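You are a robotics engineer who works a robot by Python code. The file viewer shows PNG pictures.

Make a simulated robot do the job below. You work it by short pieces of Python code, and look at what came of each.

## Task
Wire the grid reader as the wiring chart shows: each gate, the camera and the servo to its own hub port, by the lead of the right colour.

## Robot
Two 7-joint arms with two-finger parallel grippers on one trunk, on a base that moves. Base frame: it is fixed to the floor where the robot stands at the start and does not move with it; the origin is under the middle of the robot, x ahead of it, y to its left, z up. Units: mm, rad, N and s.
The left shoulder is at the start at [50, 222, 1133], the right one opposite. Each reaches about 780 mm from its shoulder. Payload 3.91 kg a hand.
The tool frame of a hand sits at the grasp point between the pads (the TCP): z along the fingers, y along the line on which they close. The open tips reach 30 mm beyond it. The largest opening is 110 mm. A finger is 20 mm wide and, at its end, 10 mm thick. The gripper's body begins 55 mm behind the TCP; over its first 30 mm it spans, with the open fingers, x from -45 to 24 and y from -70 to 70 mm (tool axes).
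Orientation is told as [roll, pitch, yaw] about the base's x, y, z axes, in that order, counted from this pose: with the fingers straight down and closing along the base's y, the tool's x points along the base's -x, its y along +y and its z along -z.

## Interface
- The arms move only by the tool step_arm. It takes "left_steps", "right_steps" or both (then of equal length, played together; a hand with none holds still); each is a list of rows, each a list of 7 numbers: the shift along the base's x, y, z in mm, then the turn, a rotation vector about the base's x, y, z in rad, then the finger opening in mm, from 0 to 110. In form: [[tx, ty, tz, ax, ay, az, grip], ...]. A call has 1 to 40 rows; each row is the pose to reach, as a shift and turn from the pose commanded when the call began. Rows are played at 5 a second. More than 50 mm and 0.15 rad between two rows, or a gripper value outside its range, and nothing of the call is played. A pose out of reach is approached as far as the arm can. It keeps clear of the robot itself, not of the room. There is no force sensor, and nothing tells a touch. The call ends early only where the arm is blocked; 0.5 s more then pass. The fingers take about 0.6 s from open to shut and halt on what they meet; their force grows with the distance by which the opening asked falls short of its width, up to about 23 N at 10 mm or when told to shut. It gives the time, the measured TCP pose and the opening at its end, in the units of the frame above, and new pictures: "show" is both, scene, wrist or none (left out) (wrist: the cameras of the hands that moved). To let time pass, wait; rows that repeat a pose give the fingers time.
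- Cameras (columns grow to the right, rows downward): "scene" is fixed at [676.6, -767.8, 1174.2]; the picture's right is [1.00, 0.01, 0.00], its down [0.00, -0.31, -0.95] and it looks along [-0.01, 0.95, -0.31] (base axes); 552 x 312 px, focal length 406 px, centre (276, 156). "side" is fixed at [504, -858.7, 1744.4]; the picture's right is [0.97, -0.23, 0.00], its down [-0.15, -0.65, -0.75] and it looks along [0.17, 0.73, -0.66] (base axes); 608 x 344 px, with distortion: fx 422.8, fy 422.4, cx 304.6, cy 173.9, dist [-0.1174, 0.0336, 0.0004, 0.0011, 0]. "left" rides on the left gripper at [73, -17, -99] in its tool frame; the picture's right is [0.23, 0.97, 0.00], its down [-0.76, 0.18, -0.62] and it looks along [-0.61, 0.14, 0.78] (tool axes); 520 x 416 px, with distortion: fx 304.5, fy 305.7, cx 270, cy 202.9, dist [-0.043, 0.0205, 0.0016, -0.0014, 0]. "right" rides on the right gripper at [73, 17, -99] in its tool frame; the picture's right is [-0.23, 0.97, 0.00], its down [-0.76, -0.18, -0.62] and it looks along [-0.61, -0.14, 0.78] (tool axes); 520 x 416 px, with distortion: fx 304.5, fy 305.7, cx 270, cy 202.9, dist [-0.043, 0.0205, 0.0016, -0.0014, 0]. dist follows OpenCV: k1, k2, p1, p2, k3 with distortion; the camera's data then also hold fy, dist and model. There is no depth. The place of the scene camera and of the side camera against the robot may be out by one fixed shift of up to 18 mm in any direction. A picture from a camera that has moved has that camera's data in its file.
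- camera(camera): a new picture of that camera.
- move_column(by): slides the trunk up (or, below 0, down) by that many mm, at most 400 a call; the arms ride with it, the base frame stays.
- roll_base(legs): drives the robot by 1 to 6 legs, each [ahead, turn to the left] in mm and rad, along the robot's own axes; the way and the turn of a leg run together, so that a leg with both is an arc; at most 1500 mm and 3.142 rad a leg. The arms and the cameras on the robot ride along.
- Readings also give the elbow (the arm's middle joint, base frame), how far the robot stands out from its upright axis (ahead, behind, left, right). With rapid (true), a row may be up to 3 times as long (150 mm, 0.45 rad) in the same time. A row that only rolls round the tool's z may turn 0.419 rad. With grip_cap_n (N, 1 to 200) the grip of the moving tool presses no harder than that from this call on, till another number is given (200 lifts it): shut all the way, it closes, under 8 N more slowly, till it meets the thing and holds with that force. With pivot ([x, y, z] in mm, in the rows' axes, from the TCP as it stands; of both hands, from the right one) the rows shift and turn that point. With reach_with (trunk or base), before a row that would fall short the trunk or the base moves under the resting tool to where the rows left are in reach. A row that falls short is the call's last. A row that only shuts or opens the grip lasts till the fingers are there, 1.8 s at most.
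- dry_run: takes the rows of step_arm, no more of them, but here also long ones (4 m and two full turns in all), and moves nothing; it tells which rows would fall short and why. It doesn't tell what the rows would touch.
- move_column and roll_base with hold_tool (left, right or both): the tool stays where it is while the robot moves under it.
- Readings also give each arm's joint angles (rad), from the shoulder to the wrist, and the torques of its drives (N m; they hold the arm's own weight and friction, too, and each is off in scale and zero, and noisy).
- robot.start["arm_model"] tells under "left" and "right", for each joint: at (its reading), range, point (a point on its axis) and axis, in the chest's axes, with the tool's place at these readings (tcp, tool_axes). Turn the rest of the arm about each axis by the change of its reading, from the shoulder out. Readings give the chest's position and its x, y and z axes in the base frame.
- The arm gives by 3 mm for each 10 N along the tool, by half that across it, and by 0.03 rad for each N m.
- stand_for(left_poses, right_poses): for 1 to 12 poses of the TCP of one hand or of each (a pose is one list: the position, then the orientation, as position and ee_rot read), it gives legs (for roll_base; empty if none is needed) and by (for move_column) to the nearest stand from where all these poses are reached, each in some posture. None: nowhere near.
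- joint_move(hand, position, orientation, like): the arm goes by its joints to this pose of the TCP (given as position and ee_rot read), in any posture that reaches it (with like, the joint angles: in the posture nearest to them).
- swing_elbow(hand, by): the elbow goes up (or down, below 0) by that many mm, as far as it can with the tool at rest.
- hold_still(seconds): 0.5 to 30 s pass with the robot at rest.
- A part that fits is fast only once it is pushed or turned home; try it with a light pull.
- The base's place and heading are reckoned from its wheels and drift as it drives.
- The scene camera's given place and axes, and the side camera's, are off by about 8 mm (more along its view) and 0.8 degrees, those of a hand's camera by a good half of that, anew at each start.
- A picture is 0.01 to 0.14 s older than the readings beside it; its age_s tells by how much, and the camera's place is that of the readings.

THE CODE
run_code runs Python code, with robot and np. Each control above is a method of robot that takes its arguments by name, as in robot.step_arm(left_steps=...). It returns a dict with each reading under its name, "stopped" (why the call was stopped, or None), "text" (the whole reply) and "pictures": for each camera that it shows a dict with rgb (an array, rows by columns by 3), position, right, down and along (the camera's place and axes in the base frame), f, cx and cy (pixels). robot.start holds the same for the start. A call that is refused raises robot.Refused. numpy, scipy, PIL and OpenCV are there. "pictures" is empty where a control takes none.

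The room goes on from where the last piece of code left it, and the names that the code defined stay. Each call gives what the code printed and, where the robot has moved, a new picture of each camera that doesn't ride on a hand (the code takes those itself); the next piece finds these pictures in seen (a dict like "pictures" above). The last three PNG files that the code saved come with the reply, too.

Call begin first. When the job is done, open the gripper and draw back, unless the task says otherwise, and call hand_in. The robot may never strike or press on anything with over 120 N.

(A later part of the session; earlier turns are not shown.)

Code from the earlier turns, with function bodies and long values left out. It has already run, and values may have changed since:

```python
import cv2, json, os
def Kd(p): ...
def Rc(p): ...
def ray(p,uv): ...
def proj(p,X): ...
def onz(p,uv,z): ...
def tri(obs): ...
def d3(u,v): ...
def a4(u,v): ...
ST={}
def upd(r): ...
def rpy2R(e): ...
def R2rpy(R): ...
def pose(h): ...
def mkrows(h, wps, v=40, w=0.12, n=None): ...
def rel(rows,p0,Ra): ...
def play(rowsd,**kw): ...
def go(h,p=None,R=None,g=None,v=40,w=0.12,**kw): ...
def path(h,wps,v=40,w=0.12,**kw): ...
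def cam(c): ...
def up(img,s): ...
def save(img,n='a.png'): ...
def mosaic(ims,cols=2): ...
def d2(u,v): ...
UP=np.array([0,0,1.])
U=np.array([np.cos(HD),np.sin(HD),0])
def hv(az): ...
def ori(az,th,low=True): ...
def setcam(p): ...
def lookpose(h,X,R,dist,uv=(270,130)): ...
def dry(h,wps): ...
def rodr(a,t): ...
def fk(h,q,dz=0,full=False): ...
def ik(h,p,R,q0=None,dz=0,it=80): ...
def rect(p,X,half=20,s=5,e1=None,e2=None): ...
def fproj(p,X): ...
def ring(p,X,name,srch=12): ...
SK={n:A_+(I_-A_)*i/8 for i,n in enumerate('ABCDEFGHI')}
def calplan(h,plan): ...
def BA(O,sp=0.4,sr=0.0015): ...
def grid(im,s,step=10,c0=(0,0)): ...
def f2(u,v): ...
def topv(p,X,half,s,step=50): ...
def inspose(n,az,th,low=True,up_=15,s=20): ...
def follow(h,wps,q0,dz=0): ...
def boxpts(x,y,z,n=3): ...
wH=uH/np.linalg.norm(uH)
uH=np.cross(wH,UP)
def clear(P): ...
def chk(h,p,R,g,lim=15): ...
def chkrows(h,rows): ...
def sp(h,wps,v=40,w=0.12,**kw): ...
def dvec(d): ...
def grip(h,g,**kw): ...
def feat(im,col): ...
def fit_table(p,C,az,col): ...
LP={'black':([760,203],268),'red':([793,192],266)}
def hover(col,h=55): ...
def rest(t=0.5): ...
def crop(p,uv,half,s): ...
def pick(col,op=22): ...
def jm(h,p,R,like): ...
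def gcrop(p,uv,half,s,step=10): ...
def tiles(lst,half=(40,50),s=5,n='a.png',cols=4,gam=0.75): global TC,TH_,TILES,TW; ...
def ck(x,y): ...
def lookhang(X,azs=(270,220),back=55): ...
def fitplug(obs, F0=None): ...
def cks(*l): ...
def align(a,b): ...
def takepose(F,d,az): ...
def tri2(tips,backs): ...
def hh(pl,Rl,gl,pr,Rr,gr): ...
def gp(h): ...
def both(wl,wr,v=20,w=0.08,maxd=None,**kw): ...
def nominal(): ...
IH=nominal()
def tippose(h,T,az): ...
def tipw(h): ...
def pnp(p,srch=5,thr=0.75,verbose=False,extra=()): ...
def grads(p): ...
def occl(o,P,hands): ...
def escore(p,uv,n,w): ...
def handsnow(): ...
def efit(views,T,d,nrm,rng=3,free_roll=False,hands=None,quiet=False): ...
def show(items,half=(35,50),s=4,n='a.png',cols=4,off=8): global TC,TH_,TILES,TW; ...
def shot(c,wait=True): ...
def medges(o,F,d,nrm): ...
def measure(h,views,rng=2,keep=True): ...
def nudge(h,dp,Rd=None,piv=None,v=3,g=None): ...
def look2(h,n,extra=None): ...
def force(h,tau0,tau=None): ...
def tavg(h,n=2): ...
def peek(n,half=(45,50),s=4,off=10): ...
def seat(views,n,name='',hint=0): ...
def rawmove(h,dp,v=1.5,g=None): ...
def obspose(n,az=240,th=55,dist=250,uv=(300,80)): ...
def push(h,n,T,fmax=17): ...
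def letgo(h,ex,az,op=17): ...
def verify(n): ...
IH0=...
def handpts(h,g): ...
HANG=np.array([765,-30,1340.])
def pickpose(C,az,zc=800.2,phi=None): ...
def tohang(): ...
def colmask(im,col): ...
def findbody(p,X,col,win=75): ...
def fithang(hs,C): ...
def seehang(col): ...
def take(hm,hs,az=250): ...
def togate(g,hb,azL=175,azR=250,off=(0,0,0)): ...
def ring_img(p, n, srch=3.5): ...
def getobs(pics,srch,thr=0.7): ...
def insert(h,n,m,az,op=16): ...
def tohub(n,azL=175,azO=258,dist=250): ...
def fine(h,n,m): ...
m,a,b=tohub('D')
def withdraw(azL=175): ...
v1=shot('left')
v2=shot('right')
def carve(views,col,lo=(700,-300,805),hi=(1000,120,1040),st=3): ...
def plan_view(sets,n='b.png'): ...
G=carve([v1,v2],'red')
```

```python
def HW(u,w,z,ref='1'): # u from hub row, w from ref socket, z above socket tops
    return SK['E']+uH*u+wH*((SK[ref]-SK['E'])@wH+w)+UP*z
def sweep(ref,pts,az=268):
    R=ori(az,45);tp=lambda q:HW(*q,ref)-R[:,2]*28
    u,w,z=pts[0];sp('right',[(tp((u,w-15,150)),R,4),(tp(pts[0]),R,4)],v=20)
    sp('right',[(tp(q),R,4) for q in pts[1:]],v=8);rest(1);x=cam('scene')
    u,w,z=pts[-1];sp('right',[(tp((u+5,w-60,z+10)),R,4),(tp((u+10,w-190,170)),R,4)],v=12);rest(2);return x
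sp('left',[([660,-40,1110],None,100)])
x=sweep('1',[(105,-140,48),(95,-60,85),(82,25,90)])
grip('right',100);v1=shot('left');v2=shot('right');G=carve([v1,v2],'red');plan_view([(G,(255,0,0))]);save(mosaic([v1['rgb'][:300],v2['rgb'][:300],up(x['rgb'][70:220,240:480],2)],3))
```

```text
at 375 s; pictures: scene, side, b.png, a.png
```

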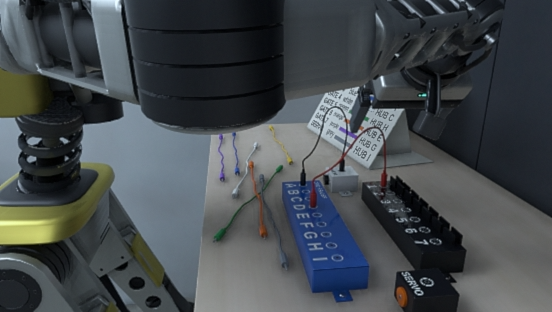

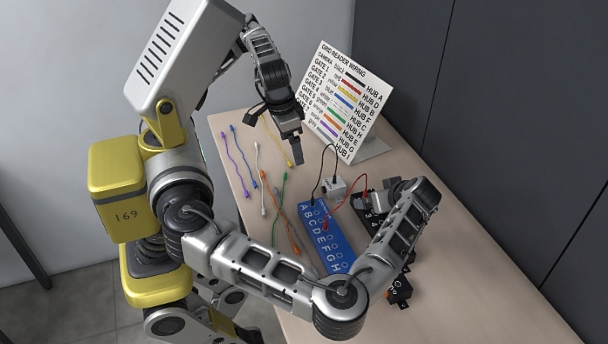

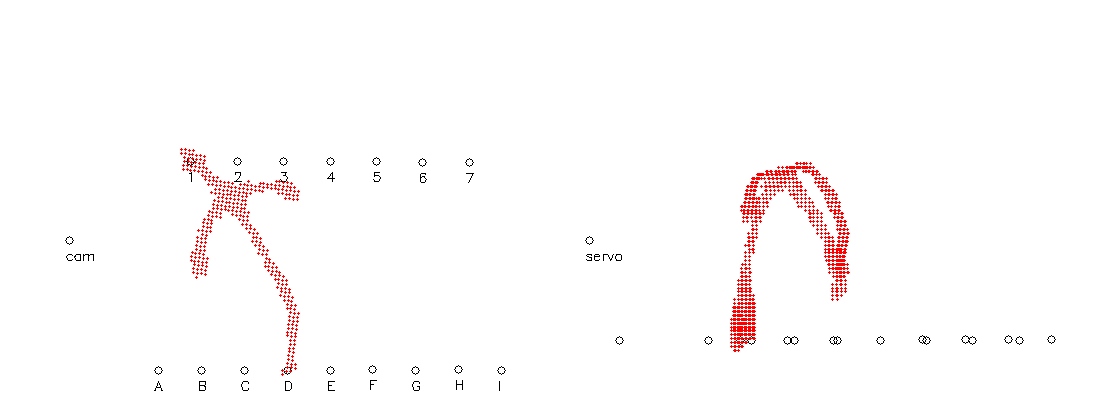

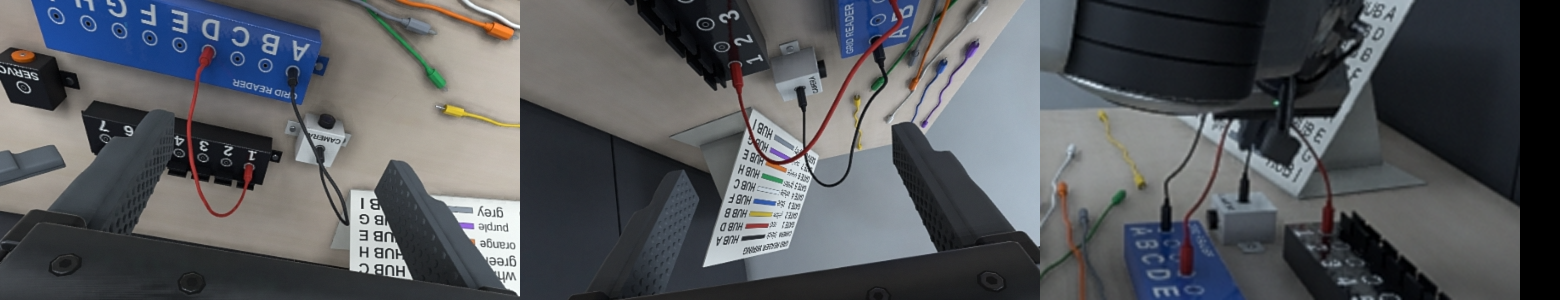

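```python
sp('right',[([800,-330,1090],ori(250,45),60)],v=25)
def gohover(col):
    C,az=LP[col];p=pose('left')[0]
    sp('left',[([660,max(p[1],60),1090],ori(215,0),26),([(660+C[0])/2,max(C[1],120),1060],ori(265,-20),26)],v=30);hover(col)
LP['yellow']=([710,228],270)
gohover('yellow')
```

```text
['tip-table:0.2']
yellow C [708.99 227.62 805.5 ] az 270.7 q 153
at 382 s; pictures: scene, side, a.png
```

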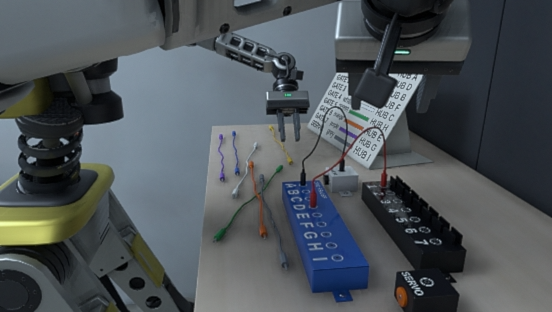

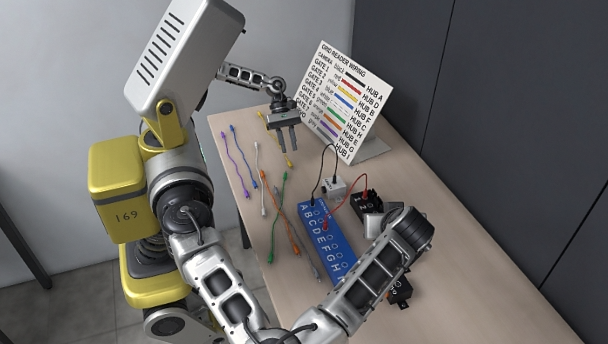

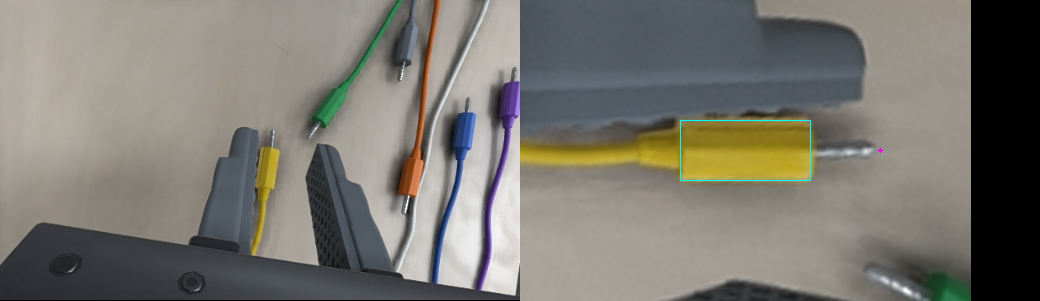

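```python
def pick2(col):
    pk=pick(col);os.replace('a.png','b.png')
    if not 10<ST['left_finger_gap']<13: raise RuntimeError('bad grip')
    tohang();return seehang(col)
hs,hm=pick2('yellow')
```

```text
err [ 0.83 -1.23 -0.61]
gap 11.4 11.3
[2.375, 0.457, -1.466, 1.679, -1.508, 1.414, -2.155] 11.3
[ 830.61  -27.57 1069.19] [0.5, 0.5] [-5.29  3.13 -0.21]
fit score 0.382 d [-0.02  0.04 -1.  ]
fit score 0.382 d [-0.02  0.04 -1.  ]
tip [ 830.37  -25.53 1042.27]
at 414 s; pictures: scene, side, b.png, a.png
```

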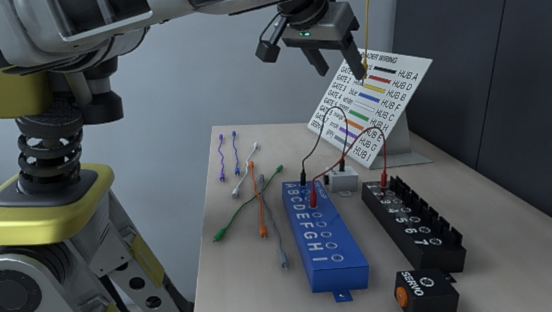

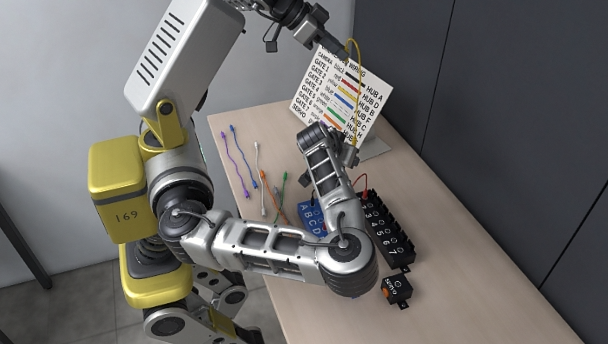

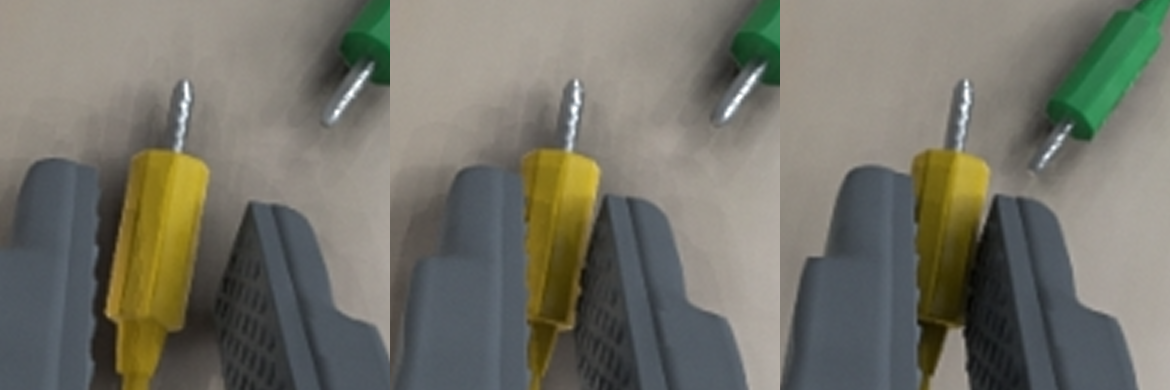

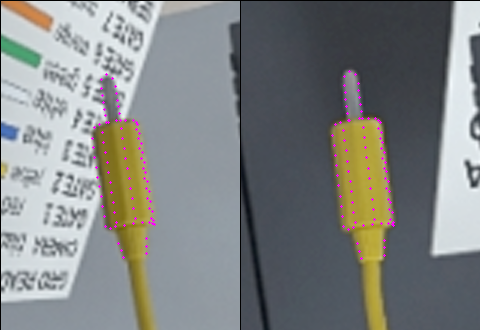

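```python
FR=np.array([14.95,0,37.8])
def take(hm,hs,az=250):
    T,d,n=hm;p,R=takepose(T-14*d,d,az)
    sp('right',[(p+hv(az)*60,R,40),(p+hv(az)*8,R,40)],v=15);rest();sp('right',[(p,R,30)],v=4);e=shot('right')
    grip('right',20);g=grip('right',0);f=shot('right');print('gap',g);IH.update(IH0)
    show([(x,*tipw('right'),None) for x in(e,f)],half=(45,55),s=3,off=20,n='c.png')
    if not 10<g<13: raise RuntimeError('bad take')
def togate(g,hb,azL=175,azR=250,off=np.zeros(3),side=70,hL=55):
    L=[tippose('left',SK[hb]+UP*z+off+U*u,azL) for z,u in((330,20),(170,0),(100,0),(hL,0),(hL,0))]
    Rr=[tippose('right',SK[g]+UP*z-wH*w,azR) for z,w in((185,side),(35,side),(27,0),(20,0),(10,0))]
    both(L,Rr,v=12)
    a=pnp(shot('left'),verbose=True);b=pnp(shot('right',False),verbose=True);m=measure('right',[a,b],3.5);print('tip-socket',m[0]-SK[g],'d',m[1].round(3))
    show([(a,*m),(b,*m)],half=(35,40),s=5,off=10);save(mosaic([a['rgb'][:280],b['rgb'][:280]]),'b.png');return m,a,b
take(hm,hs);m,a,b=togate('2','B',168)
```

```text
gap 10.7
left rings 23467 d [ 1.13  0.16 -0.79] rms 0.07
right rings 23 d [ 0.47  0.09 -0.77] rms 0.07
right in hand [23.96  0.3  47.21] ang 46.0 dy -0.0 was [23.1  0.  49.4]
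tip-socket [-1.34 -1.86 11.1 ] d [-0.01 -0.02 -1.  ]
at 428 s; pictures: scene, side, c.png, a.png, b.png
```

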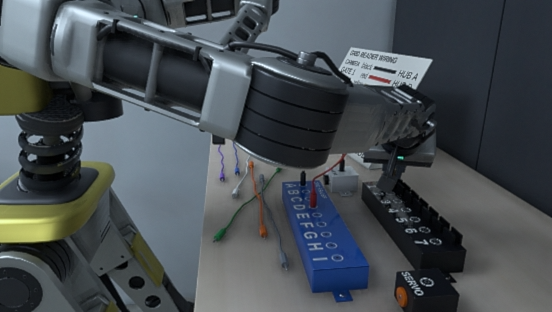

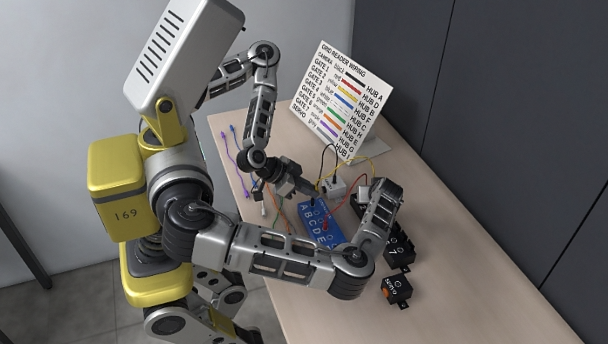

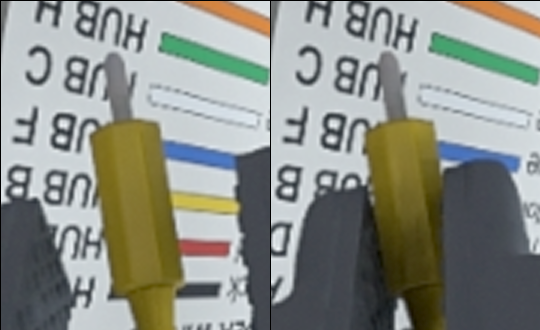

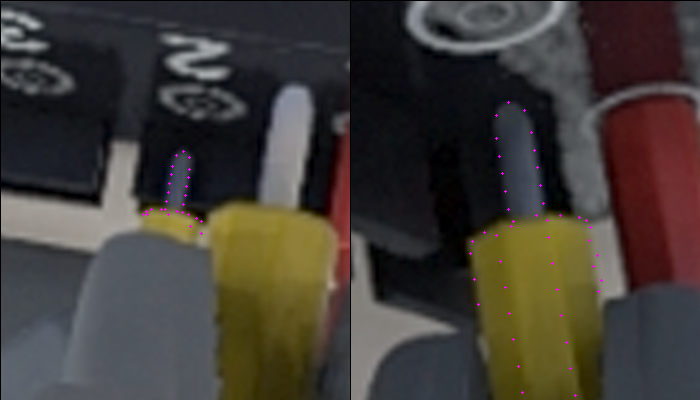

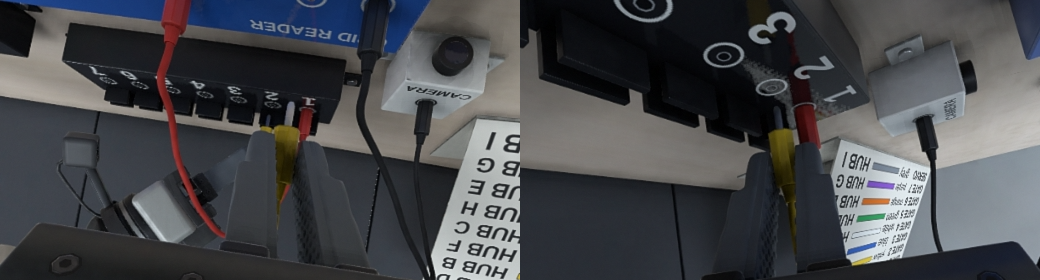

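```python
FR=np.array([13.9,0,38.8])
def letgo(h,ex,az,op=17):
    rawmove(h,[0,0,max(0,ex-2.5)])
    if h=='right': rawmove(h,-uH*1.0);op=15.5
    grip(h,op);rawmove(h,hv(az)*28+UP*20,8);rawmove(h,hv(az)*12,8,30 if h=='right' else 24)
def auto_insert(h,n,m,az,first=True):
    if first: m,a,b=fine(h,n,m)
    for k in range(2):
        e=m[0]-SK[n]
        if np.hypot(e[0],e[1])<1.0:break
        rawmove(h,[-e[0]*.7,-e[1]*.7,-0.3]);m,a,b=look2(h,n)
    os.replace('a.png','c.png');e=m[0]-SK[n]
    if np.hypot(e[0],e[1])>1.2: print('not aligned');return False
    return insert(h,n,m,az)
ok=auto_insert('right','2',m,250)
```

```text
left rings 23467 d [ 1.21  0.18 -0.81] rms 0.07
right rings 234 d [-0.61  0.08  0.13] rms 0.06
right in hand [24.06  0.29 46.7 ] ang 44.8 dy -0.008 was [23.96  0.3  47.21]
tip-socket [1.14 0.13 3.29] d [ 0.  0. -1.]
left rings 23467 d [ 1.2   0.19 -0.79] rms 0.07
right rings 234 d [-0.38 -0.33 -0.13] rms 0.09
right in hand [23.74  0.26 46.86] ang 43.9 dy -0.009 was [24.06  0.29 46.7 ]
tip-socket [0.28 0.36 3.44] d [ 0.01  0.02 -1.  ]
['tip-fin:-1.4'] [1.258, 0.504, -1.524, 1.333, 1.752, -0.707, -0.607]
right 2 cmd/depth/force [(5.0, 4.2, 3.2), (13.0, 8.8, 7.9), (15.5, 8.9, 10.0), (18.0, 13.1, 9.5), (20.5, 14.5, 10.0), (23.0, 14.6, 13.3), (25.5, 14.7, 18.3)] lat [-2.86 -1.89]
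seat 2 gap 0.0 score 0.321
at 447 s; pictures: scene, side, c.png, a.png
```

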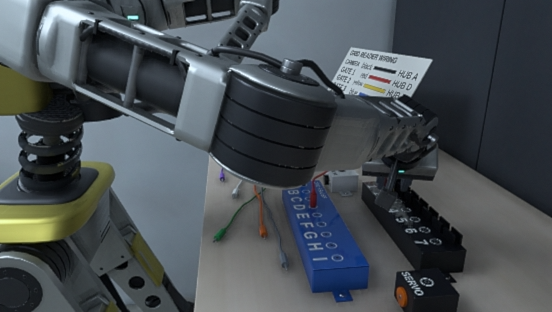

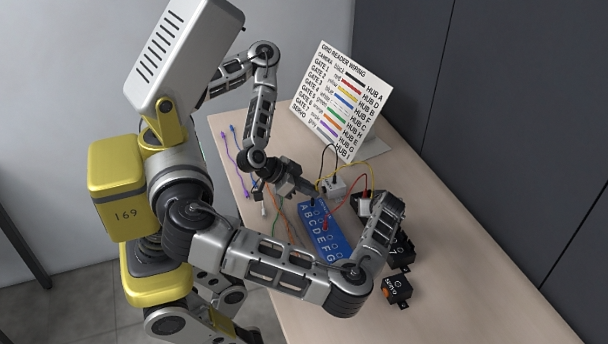

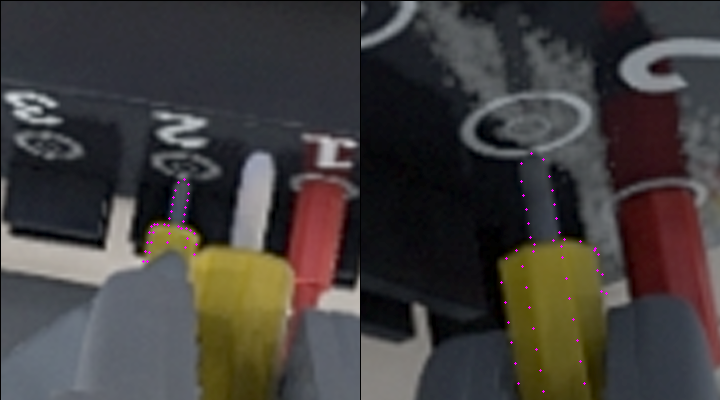

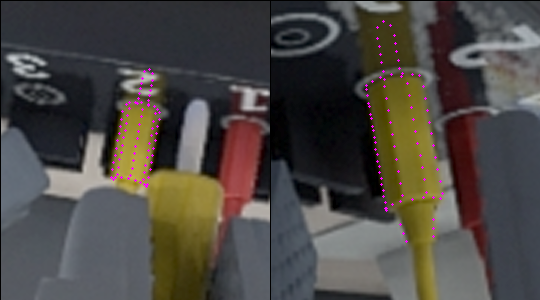

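```python
m,a,b=tohub('B',180,256,258)
```

```text
left rings BCE d [-0.12 -0.05 -0.54] rms 0.05
right rings E34 d [-0.4  -0.17 -0.69] rms 0.01
left in hand [19.48  0.11 47.8 ] ang 47.8 dy 0.002 was [21.   0.  47.5]
tip-socket [0.69 0.14 9.85] d [ 0.05  0.01 -1.  ]
left rings BCE d [-1.13  0.82 -0.64] rms 0.04
right rings E34 d [-0.35 -0.39 -0.51] rms 0.03
left in hand [19.74  0.07 47.26] ang 47.8 dy 0.006 was [19.48  0.11 47.8 ]
tip-socket [-0.19  0.22  3.59] d [-0.    0.01 -1.  ]
at 454 s; pictures: scene, side, b.png, a.png
```

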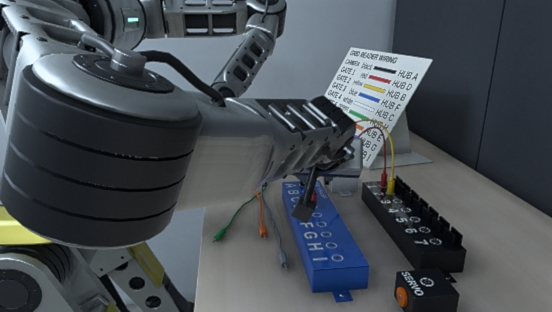

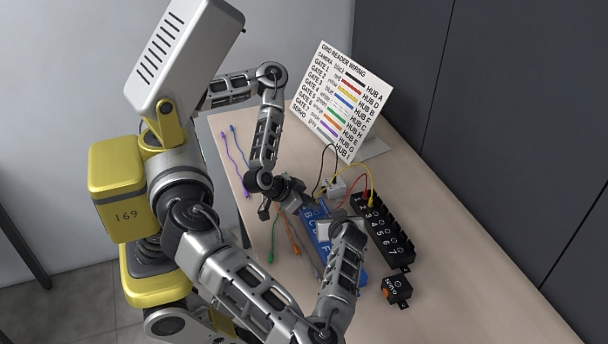

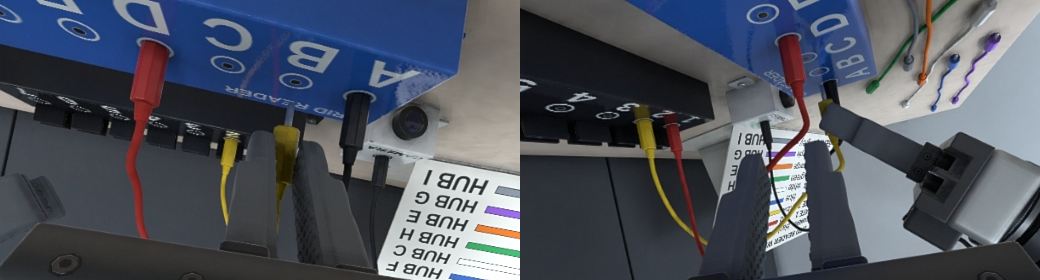

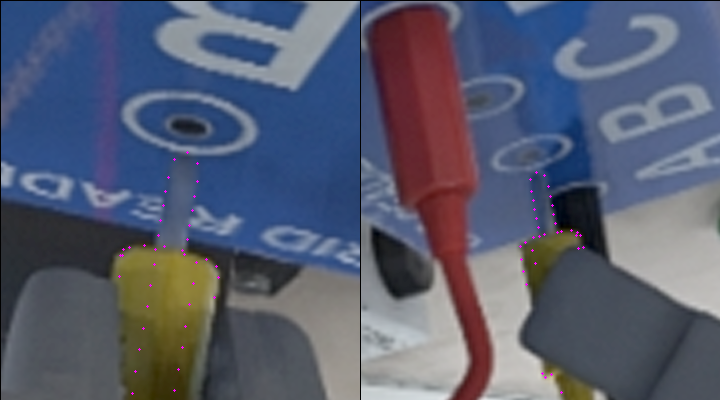

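```python
m=(m[0]-U*0.3,m[1],m[2])
if insert('left','B',m,180): withdraw(180)
```

```text
[] [1.625, 0.124, -2.161, 2.162, -2.566, 1.574, -0.853]
left B cmd/depth/force [(5.0, 3.3, 3.1), (13.0, 8.8, 10.0), (15.5, 12.7, 8.6), (18.0, 14.9, 9.9), (20.5, 15.0, 14.2), (23.0, 15.3, 20.6)] lat [-4.02  2.16]
seat B gap 0.25 score 0.34
at 474 s; pictures: scene, side, a.png, b.png
```

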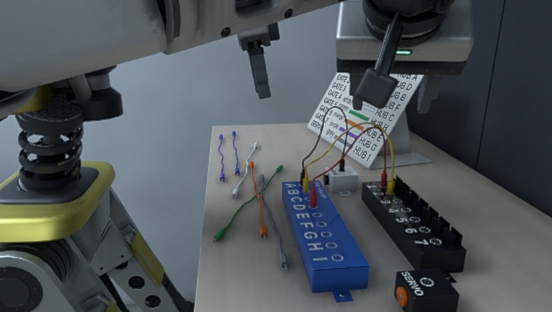

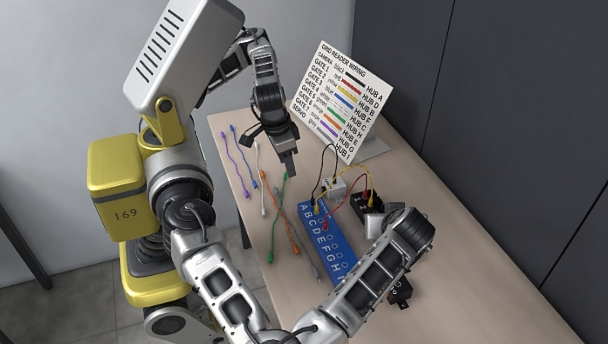

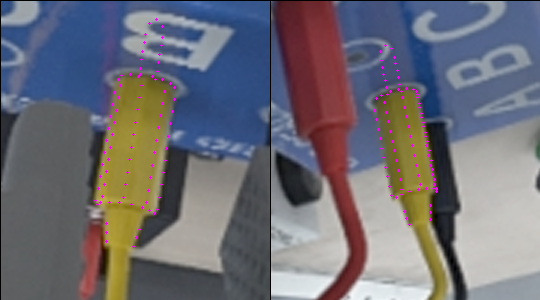

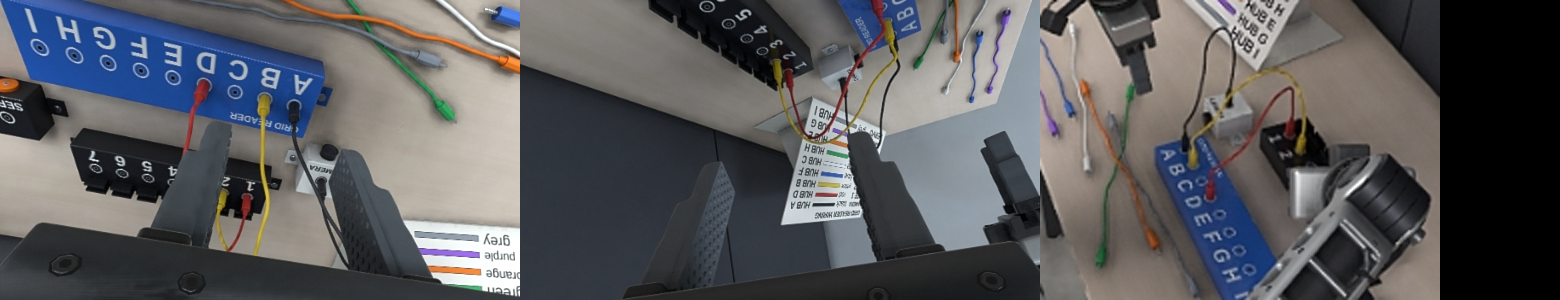

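```python
def tohang():
    p=pose('left')[0]
    sp('left',[([p[0]-5,p[1]+50,960],None,None),([p[0]-12,max(p[1],150)+90,1200],None,None),([720,230,1215],ori(175,0),None),([740,190,1260],ori(160,50),None),([750,170,1345],ori(160,50),None),(HANG,ori(160,50),None)],v=18,w=0.07)
    print(ST['left_joint angles'],ST['left_finger_gap'])
LP['blue']=([578,155],268)
gohover('blue')
```

```text
['tip-table:0.2']
blue C [577.08 154.17 805.5 ] az 269.5 q 111
at 479 s; pictures: scene, side, a.png
```

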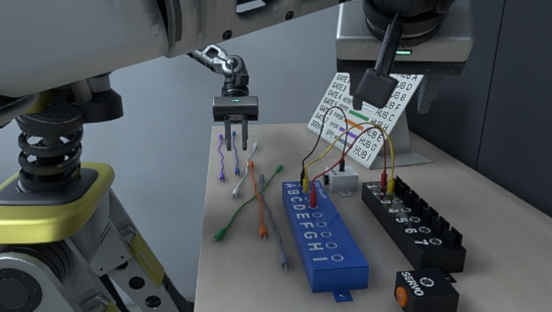

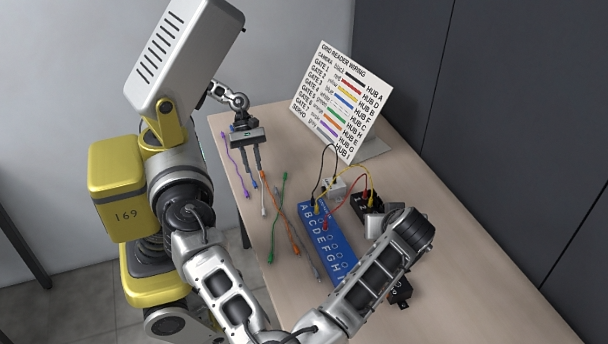

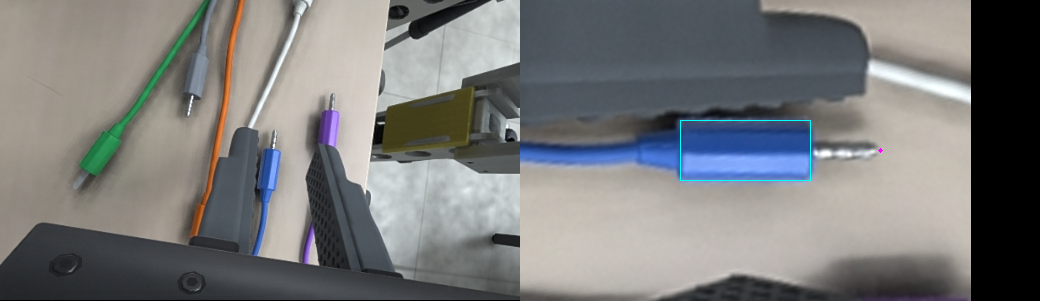

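```python
def pick2(col,op=22):
    pk=pick(col,op);os.replace('a.png','b.png')
    if not 10<ST['left_finger_gap']<13: raise RuntimeError('bad grip')
    tohang();return seehang(col)
hs,hm=pick2('blue',18)
```

```text
err [-0.28 -0.14 -0.01]
gap 11.2 11.2
[2.429, 0.464, -1.538, 1.696, -1.475, 1.365, -2.147] 11.2
[ 831.2   -20.51 1068.38] [0.8, 0.9] [-3.    9.39 -0.22]
fit score 0.36 d [-0.02  0.04 -1.  ]
fit score 0.369 d [-0.02  0.04 -1.  ]
tip [ 830.43  -19.5  1040.85]
at 511 s; pictures: scene, side, b.png, a.png
```

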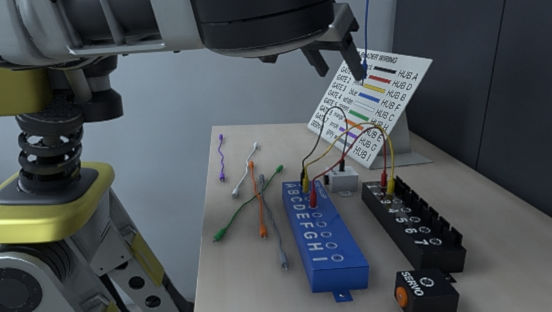

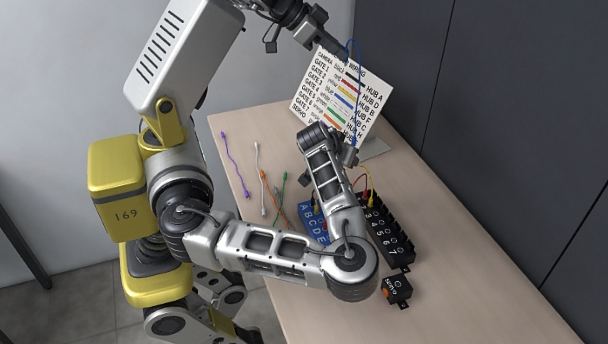

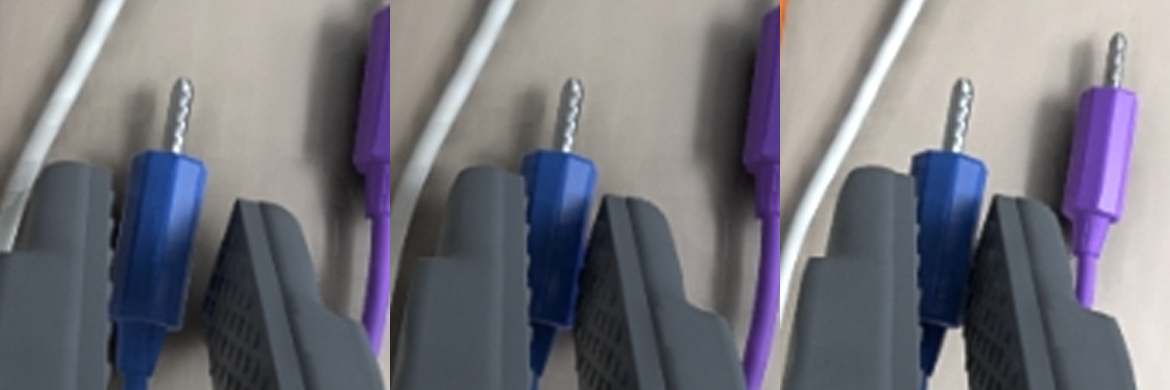

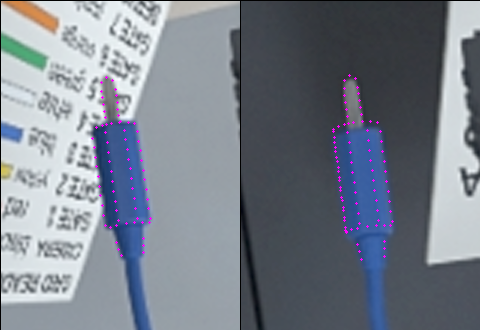

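```python
take(hm,hs);m,a,b=togate('3','F',175)
```

```text
gap 11.0
left rings C3467s d [-1.23  0.17 -1.58] rms 0.09
right rings 34 d [0.11 0.98 0.68] rms 0.04
right in hand [23.36  0.3  45.8 ] ang 45.6 dy 0.002 was [23.1  0.  49.4]
tip-socket [-1.42 -2.11 12.52] d [-0.01 -0.01 -1.  ]
at 527 s; pictures: scene, side, c.png, a.png, b.png
```

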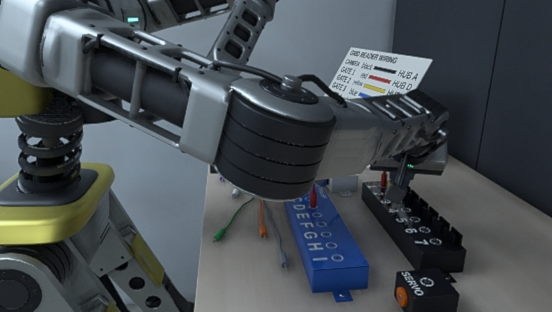

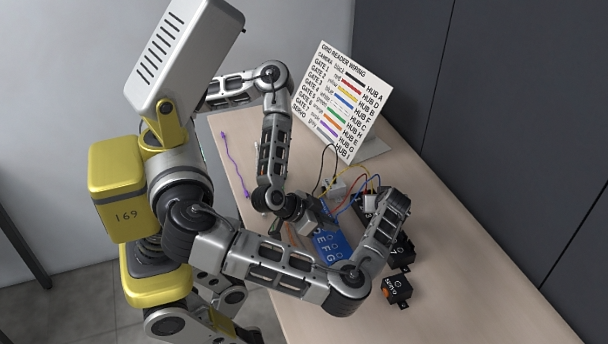

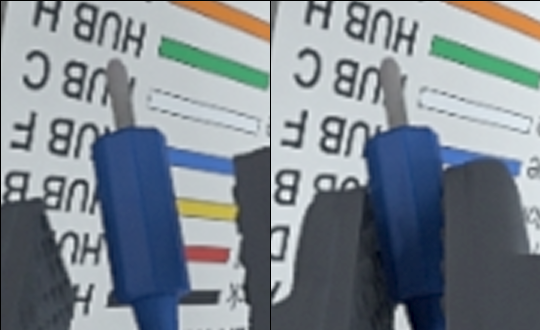

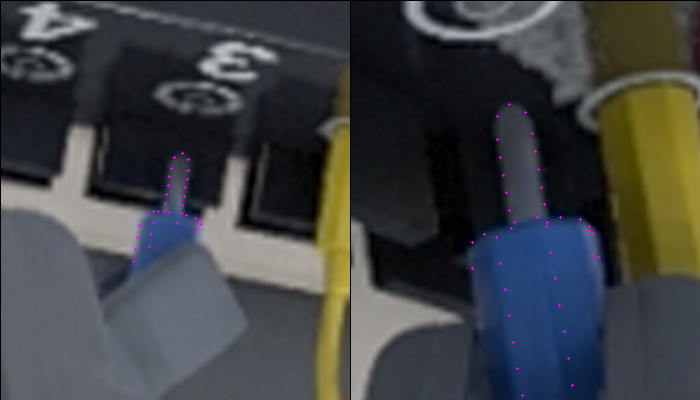

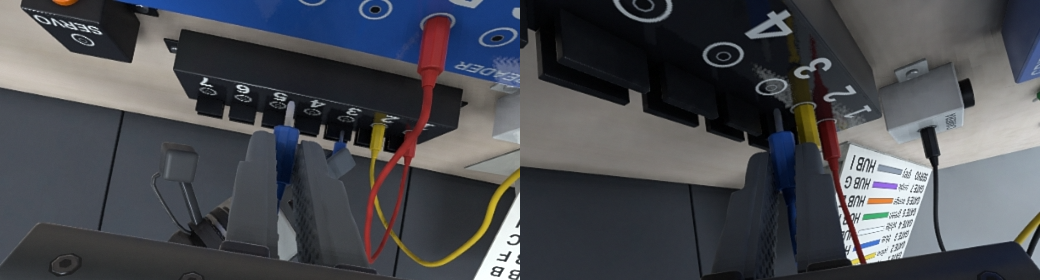

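```python
print([chk('right',*tippose('right',SK['3']-UP*14,az),11.7,12) for az in(250,262)])
sp('right',[(*tippose('right',SK['3']+UP*10,262),None)],v=3,w=0.05);m,a,b=look2('right','3')
ok=auto_insert('right','3',m,262)
```

```text
[['tip-gate:6.3', 'tip-fin:0.1', 'fing-fin:7.1'], ['tip-gate:6.3', 'tip-fin:0.9', 'fing-fin:6.9']]
left rings C3467s d [-1.21 -0.03 -1.49] rms 0.11
right rings 34 d [-0.58 -0.1  -0.45] rms 0.04
right in hand [23.25  0.22 45.65] ang 44.7 dy -0.003 was [23.36  0.3  45.8 ]
tip-socket [-0.33  1.96 11.13] d [ 0.01  0.02 -1.  ]
left rings C3467s d [-1.25 -0.03 -1.51] rms 0.06
right rings 34 d [-0.3   0.23  0.42] rms 0.02
right in hand [23.17  0.16 45.78] ang 44.6 dy -0.005 was [23.25  0.22 45.65]
tip-socket [ 0.47 -0.51  3.32] d [ 0.01  0.01 -1.  ]
['tip-fin:-1.1'] [1.171, 0.515, -1.333, 1.185, 1.895, -0.96, -1.028]
right 3 cmd/depth/force [(5.0, 3.6, 2.4), (13.0, 7.7, 7.4), (15.5, 9.6, 9.8), (18.0, 12.1, 9.1), (20.5, 15.4, 10.8), (23.0, 15.4, 15.1), (25.5, 15.5, 19.6)] lat [-3.28 -2.81]
seat 3 gap 0.25 score 0.314
at 546 s; pictures: scene, side, c.png, a.png
```

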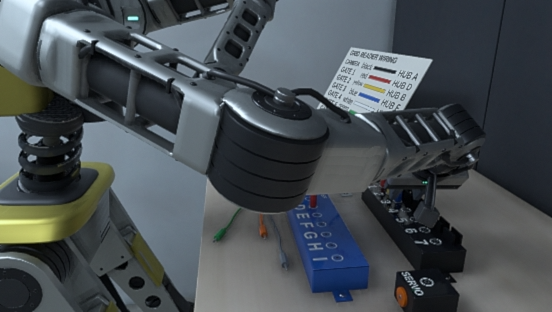

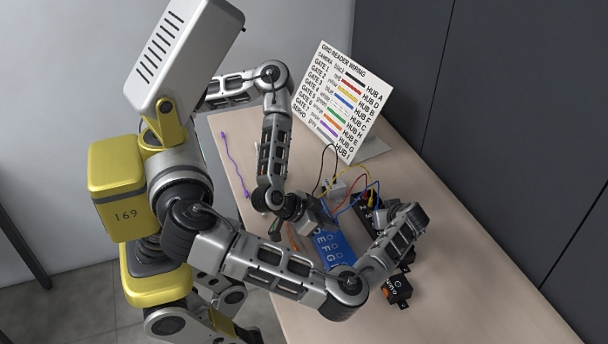

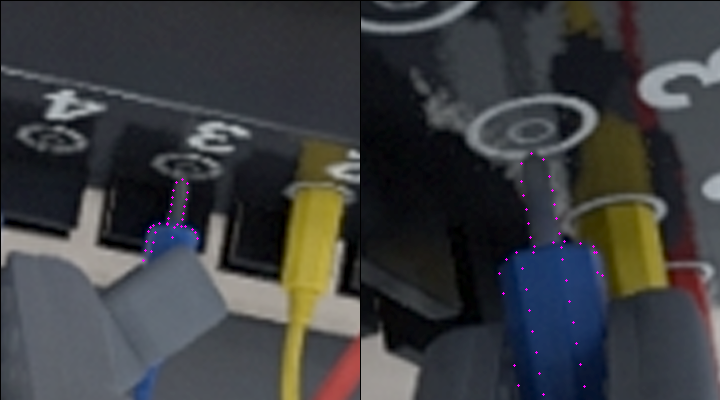

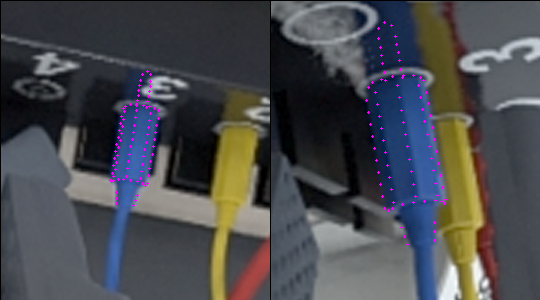

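```python
m,a,b=tohub('F',172,255);print(ST['left_joint angles'])
```

```text
left rings CEFGHIs d [-0.58  0.61 -0.14] rms 0.05
right rings EFGHI4567 d [-0.67 -0.22  1.93] rms 0.06
left in hand [20.01 -0.14 46.78] ang 50.1 dy -0.001 was [21.   0.  47.5]
tip-socket [ 1.37 -0.56 10.77] d [ 0.01 -0.01 -1.  ]
left rings CEFGHIs d [-0.22 -0.78  0.31] rms 0.05
right rings FGHI4567 d [-0.72 -0.24  1.88] rms 0.05
left in hand [19.92 -0.11 47.  ] ang 50.1 dy -0.002 was [20.01 -0.14 46.78]
tip-socket [0.17 0.19 2.15] d [ 0.01 -0.01 -1.  ]
[1.614, -0.255, -2.136, 1.815, -2.482, 1.466, -0.902]
at 554 s; pictures: scene, side, b.png, a.png
```

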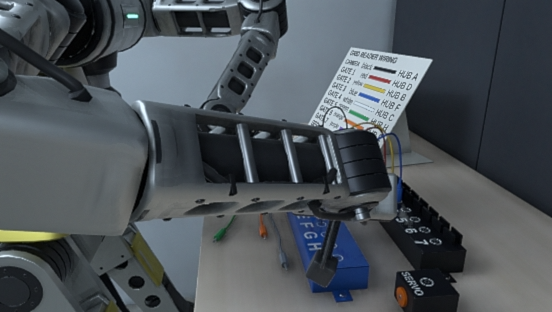

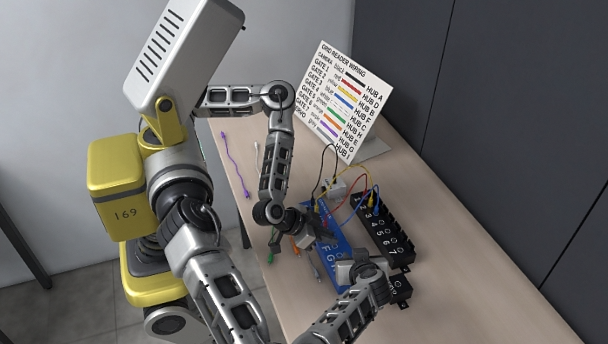

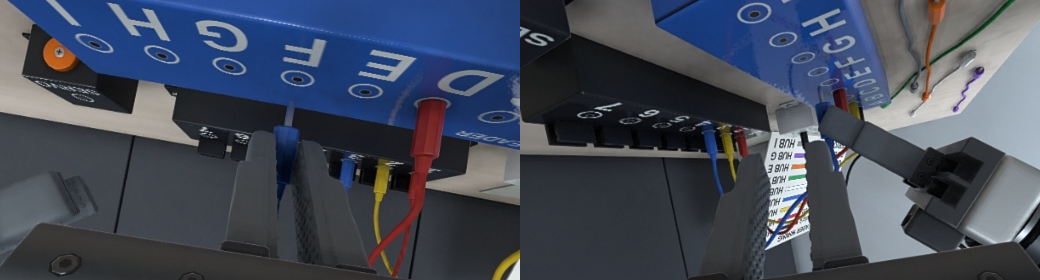

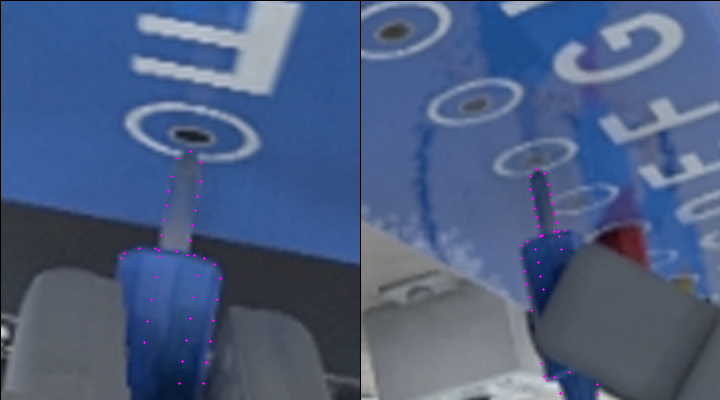

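```python
def withdraw(azL=175):
    p=pose('right')[0];sp('right',[(p+hv(260)*40+UP*70,None,None),([800,min(-330,p[1]-30),1090],ori(250,45),60)],v=25)
    p=pose('left')[0];sp('left',[(p+hv(azL)*15+UP*40,ori(azL,35),None),([p[0]-25,p[1]+20,1060],ori(180,10),100)],v=20)
    a=shot('left');b=shot('right',False);c=cam('side')
    save(mosaic([a['rgb'][:300],b['rgb'][:300],up(c['rgb'][130:280,240:440],2)],3),'b.png')
if insert('left','F',m,172): withdraw(172)
```

```text
[] [1.614, -0.255, -2.136, 1.815, -2.482, 1.466, -0.902]
left F cmd/depth/force [(5.0, 4.4, 3.4), (13.0, 8.4, 8.7), (15.5, 11.7, 8.8), (18.0, 13.5, 8.5), (20.5, 13.7, 13.4), (23.0, 13.9, 19.5)] lat [-1.05  2.04]
seat F gap 0.0 score 0.312
at 574 s; pictures: scene, side, a.png, b.png
```

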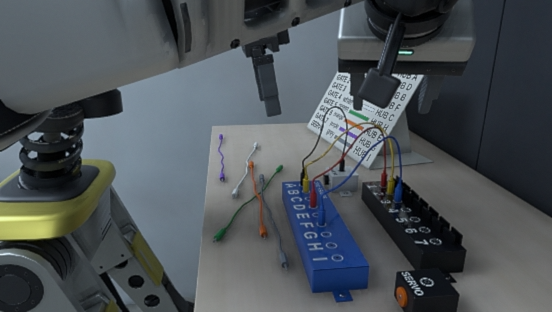

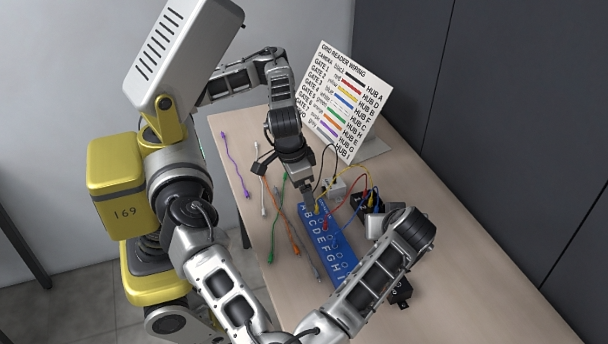

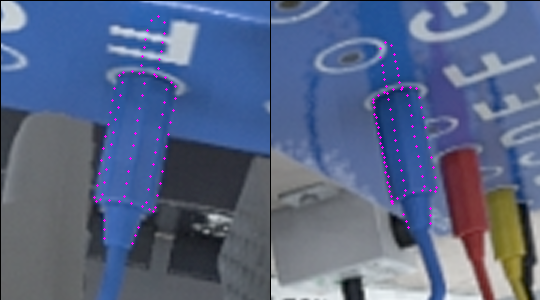

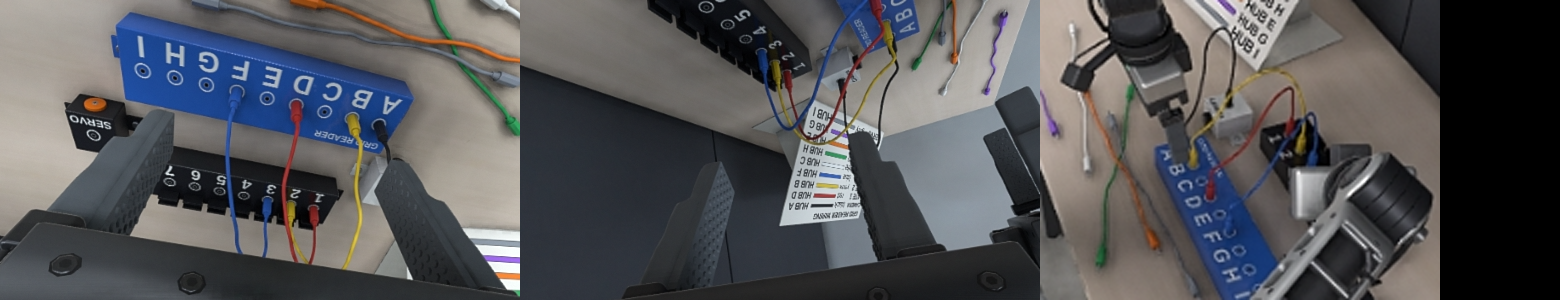

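```python
def gohover(col):
    C,az=LP[col];p=pose('left')[0]
    sp('left',[([650,max(p[1],30),1090],ori(215,0),26),([(650+C[0])/2,max(C[1],80),1060],ori(265,-20),26)],v=30);hover(col)
LP['white']=([588,28],258)
gohover('white')
```

```text
['tip-table:0.2']
white C [584.95  25.81 805.5 ] az 257.5 q 134
at 580 s; pictures: scene, side, a.png
```

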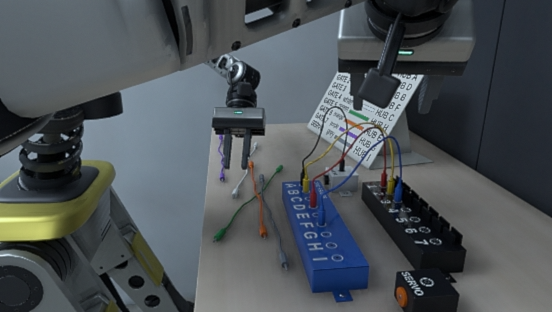

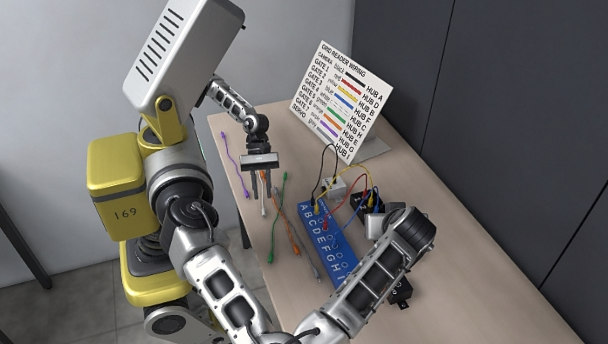

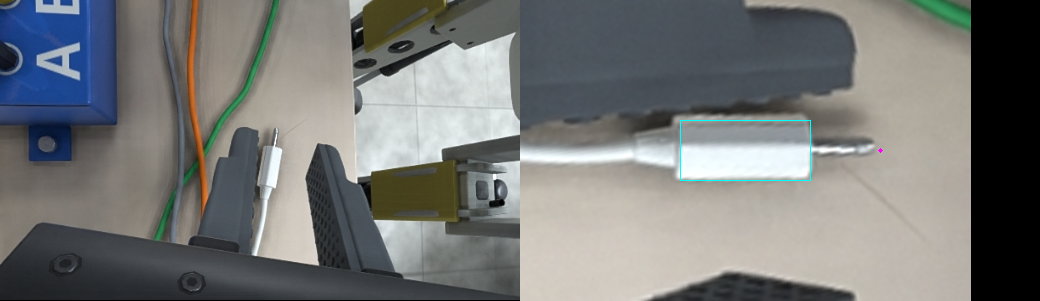

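```python
C,az=LP['white'];LP['white']=(C-hv(az)*0.9,az)
def tohang():
    p,R=pose('left');b=-R[:,2].copy();b[2]=0;b/=np.linalg.norm(b);q1=p+b*70;q1[2]=960;q2=p+b*200;q2[2]=1130;q3=q2.copy();q3[2]=1205
    sp('left',[(q1,None,None),(q2,None,None),(q3,None,None),([720,230,1215],ori(175,0),None),([740,190,1260],ori(160,50),None),([750,170,1345],ori(160,50),None),(HANG,ori(160,50),None)],v=18,w=0.07)
    print(ST['left_joint angles'],ST['left_finger_gap'])
hs,hm=pick2('white')
```

```text
err [-1.22 -0.96  0.49]
gap 10.9 10.9
[2.424, 0.471, -1.552, 1.721, -1.48, 1.347, -2.129] 10.9
at 612 s; pictures: scene, side, b.png, a.png
```

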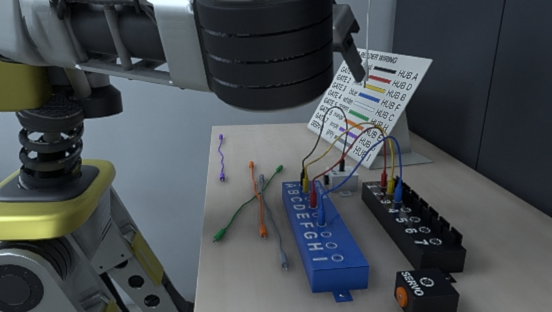

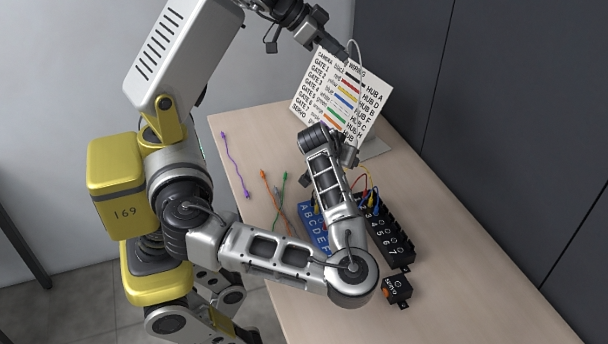

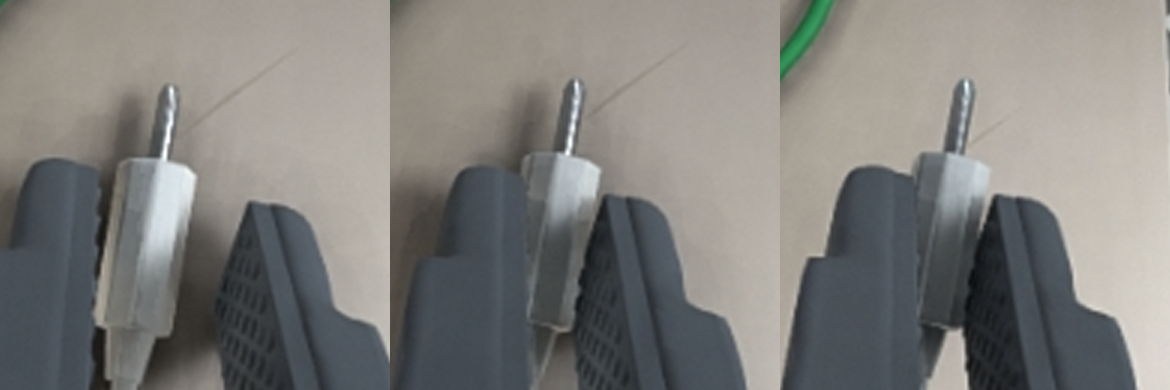

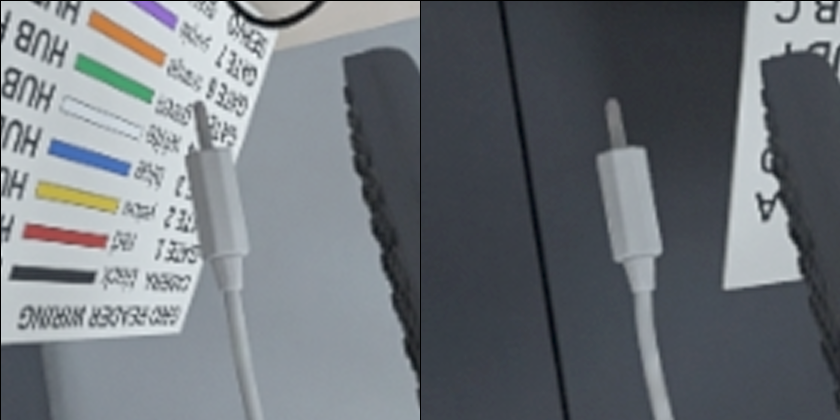

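```python
FR=np.array([13.4,0,39.6])
C,e=tri([ck(216,204),ck(629,203)]);print(C,e);hm=fithang(hs,C)
take(hm,hs,255);m,a,b=togate('4','C',168,260)
```

```text
[ 832.56  -31.9  1066.18] [0.1, 0.1]
fit score 0.399 d [ 0.  0. -1.]
fit score 0.405 d [ 0.    0.01 -1.  ]
tip [ 832.6   -31.89 1039.63]
gap 11.1
left rings 567 d [-0.18 -0.43  0.1 ] rms 0.08
right rings 45 d [-0.88  0.09 -0.26] rms 0.03
right in hand [22.48  0.33 47.59] ang 45.7 dy 0.001 was [23.1  0.  49.4]
tip-socket [-0.98 -0.53 11.83] d [-0.   -0.01 -1.  ]
at 627 s; pictures: scene, side, c.png, a.png, b.png
```

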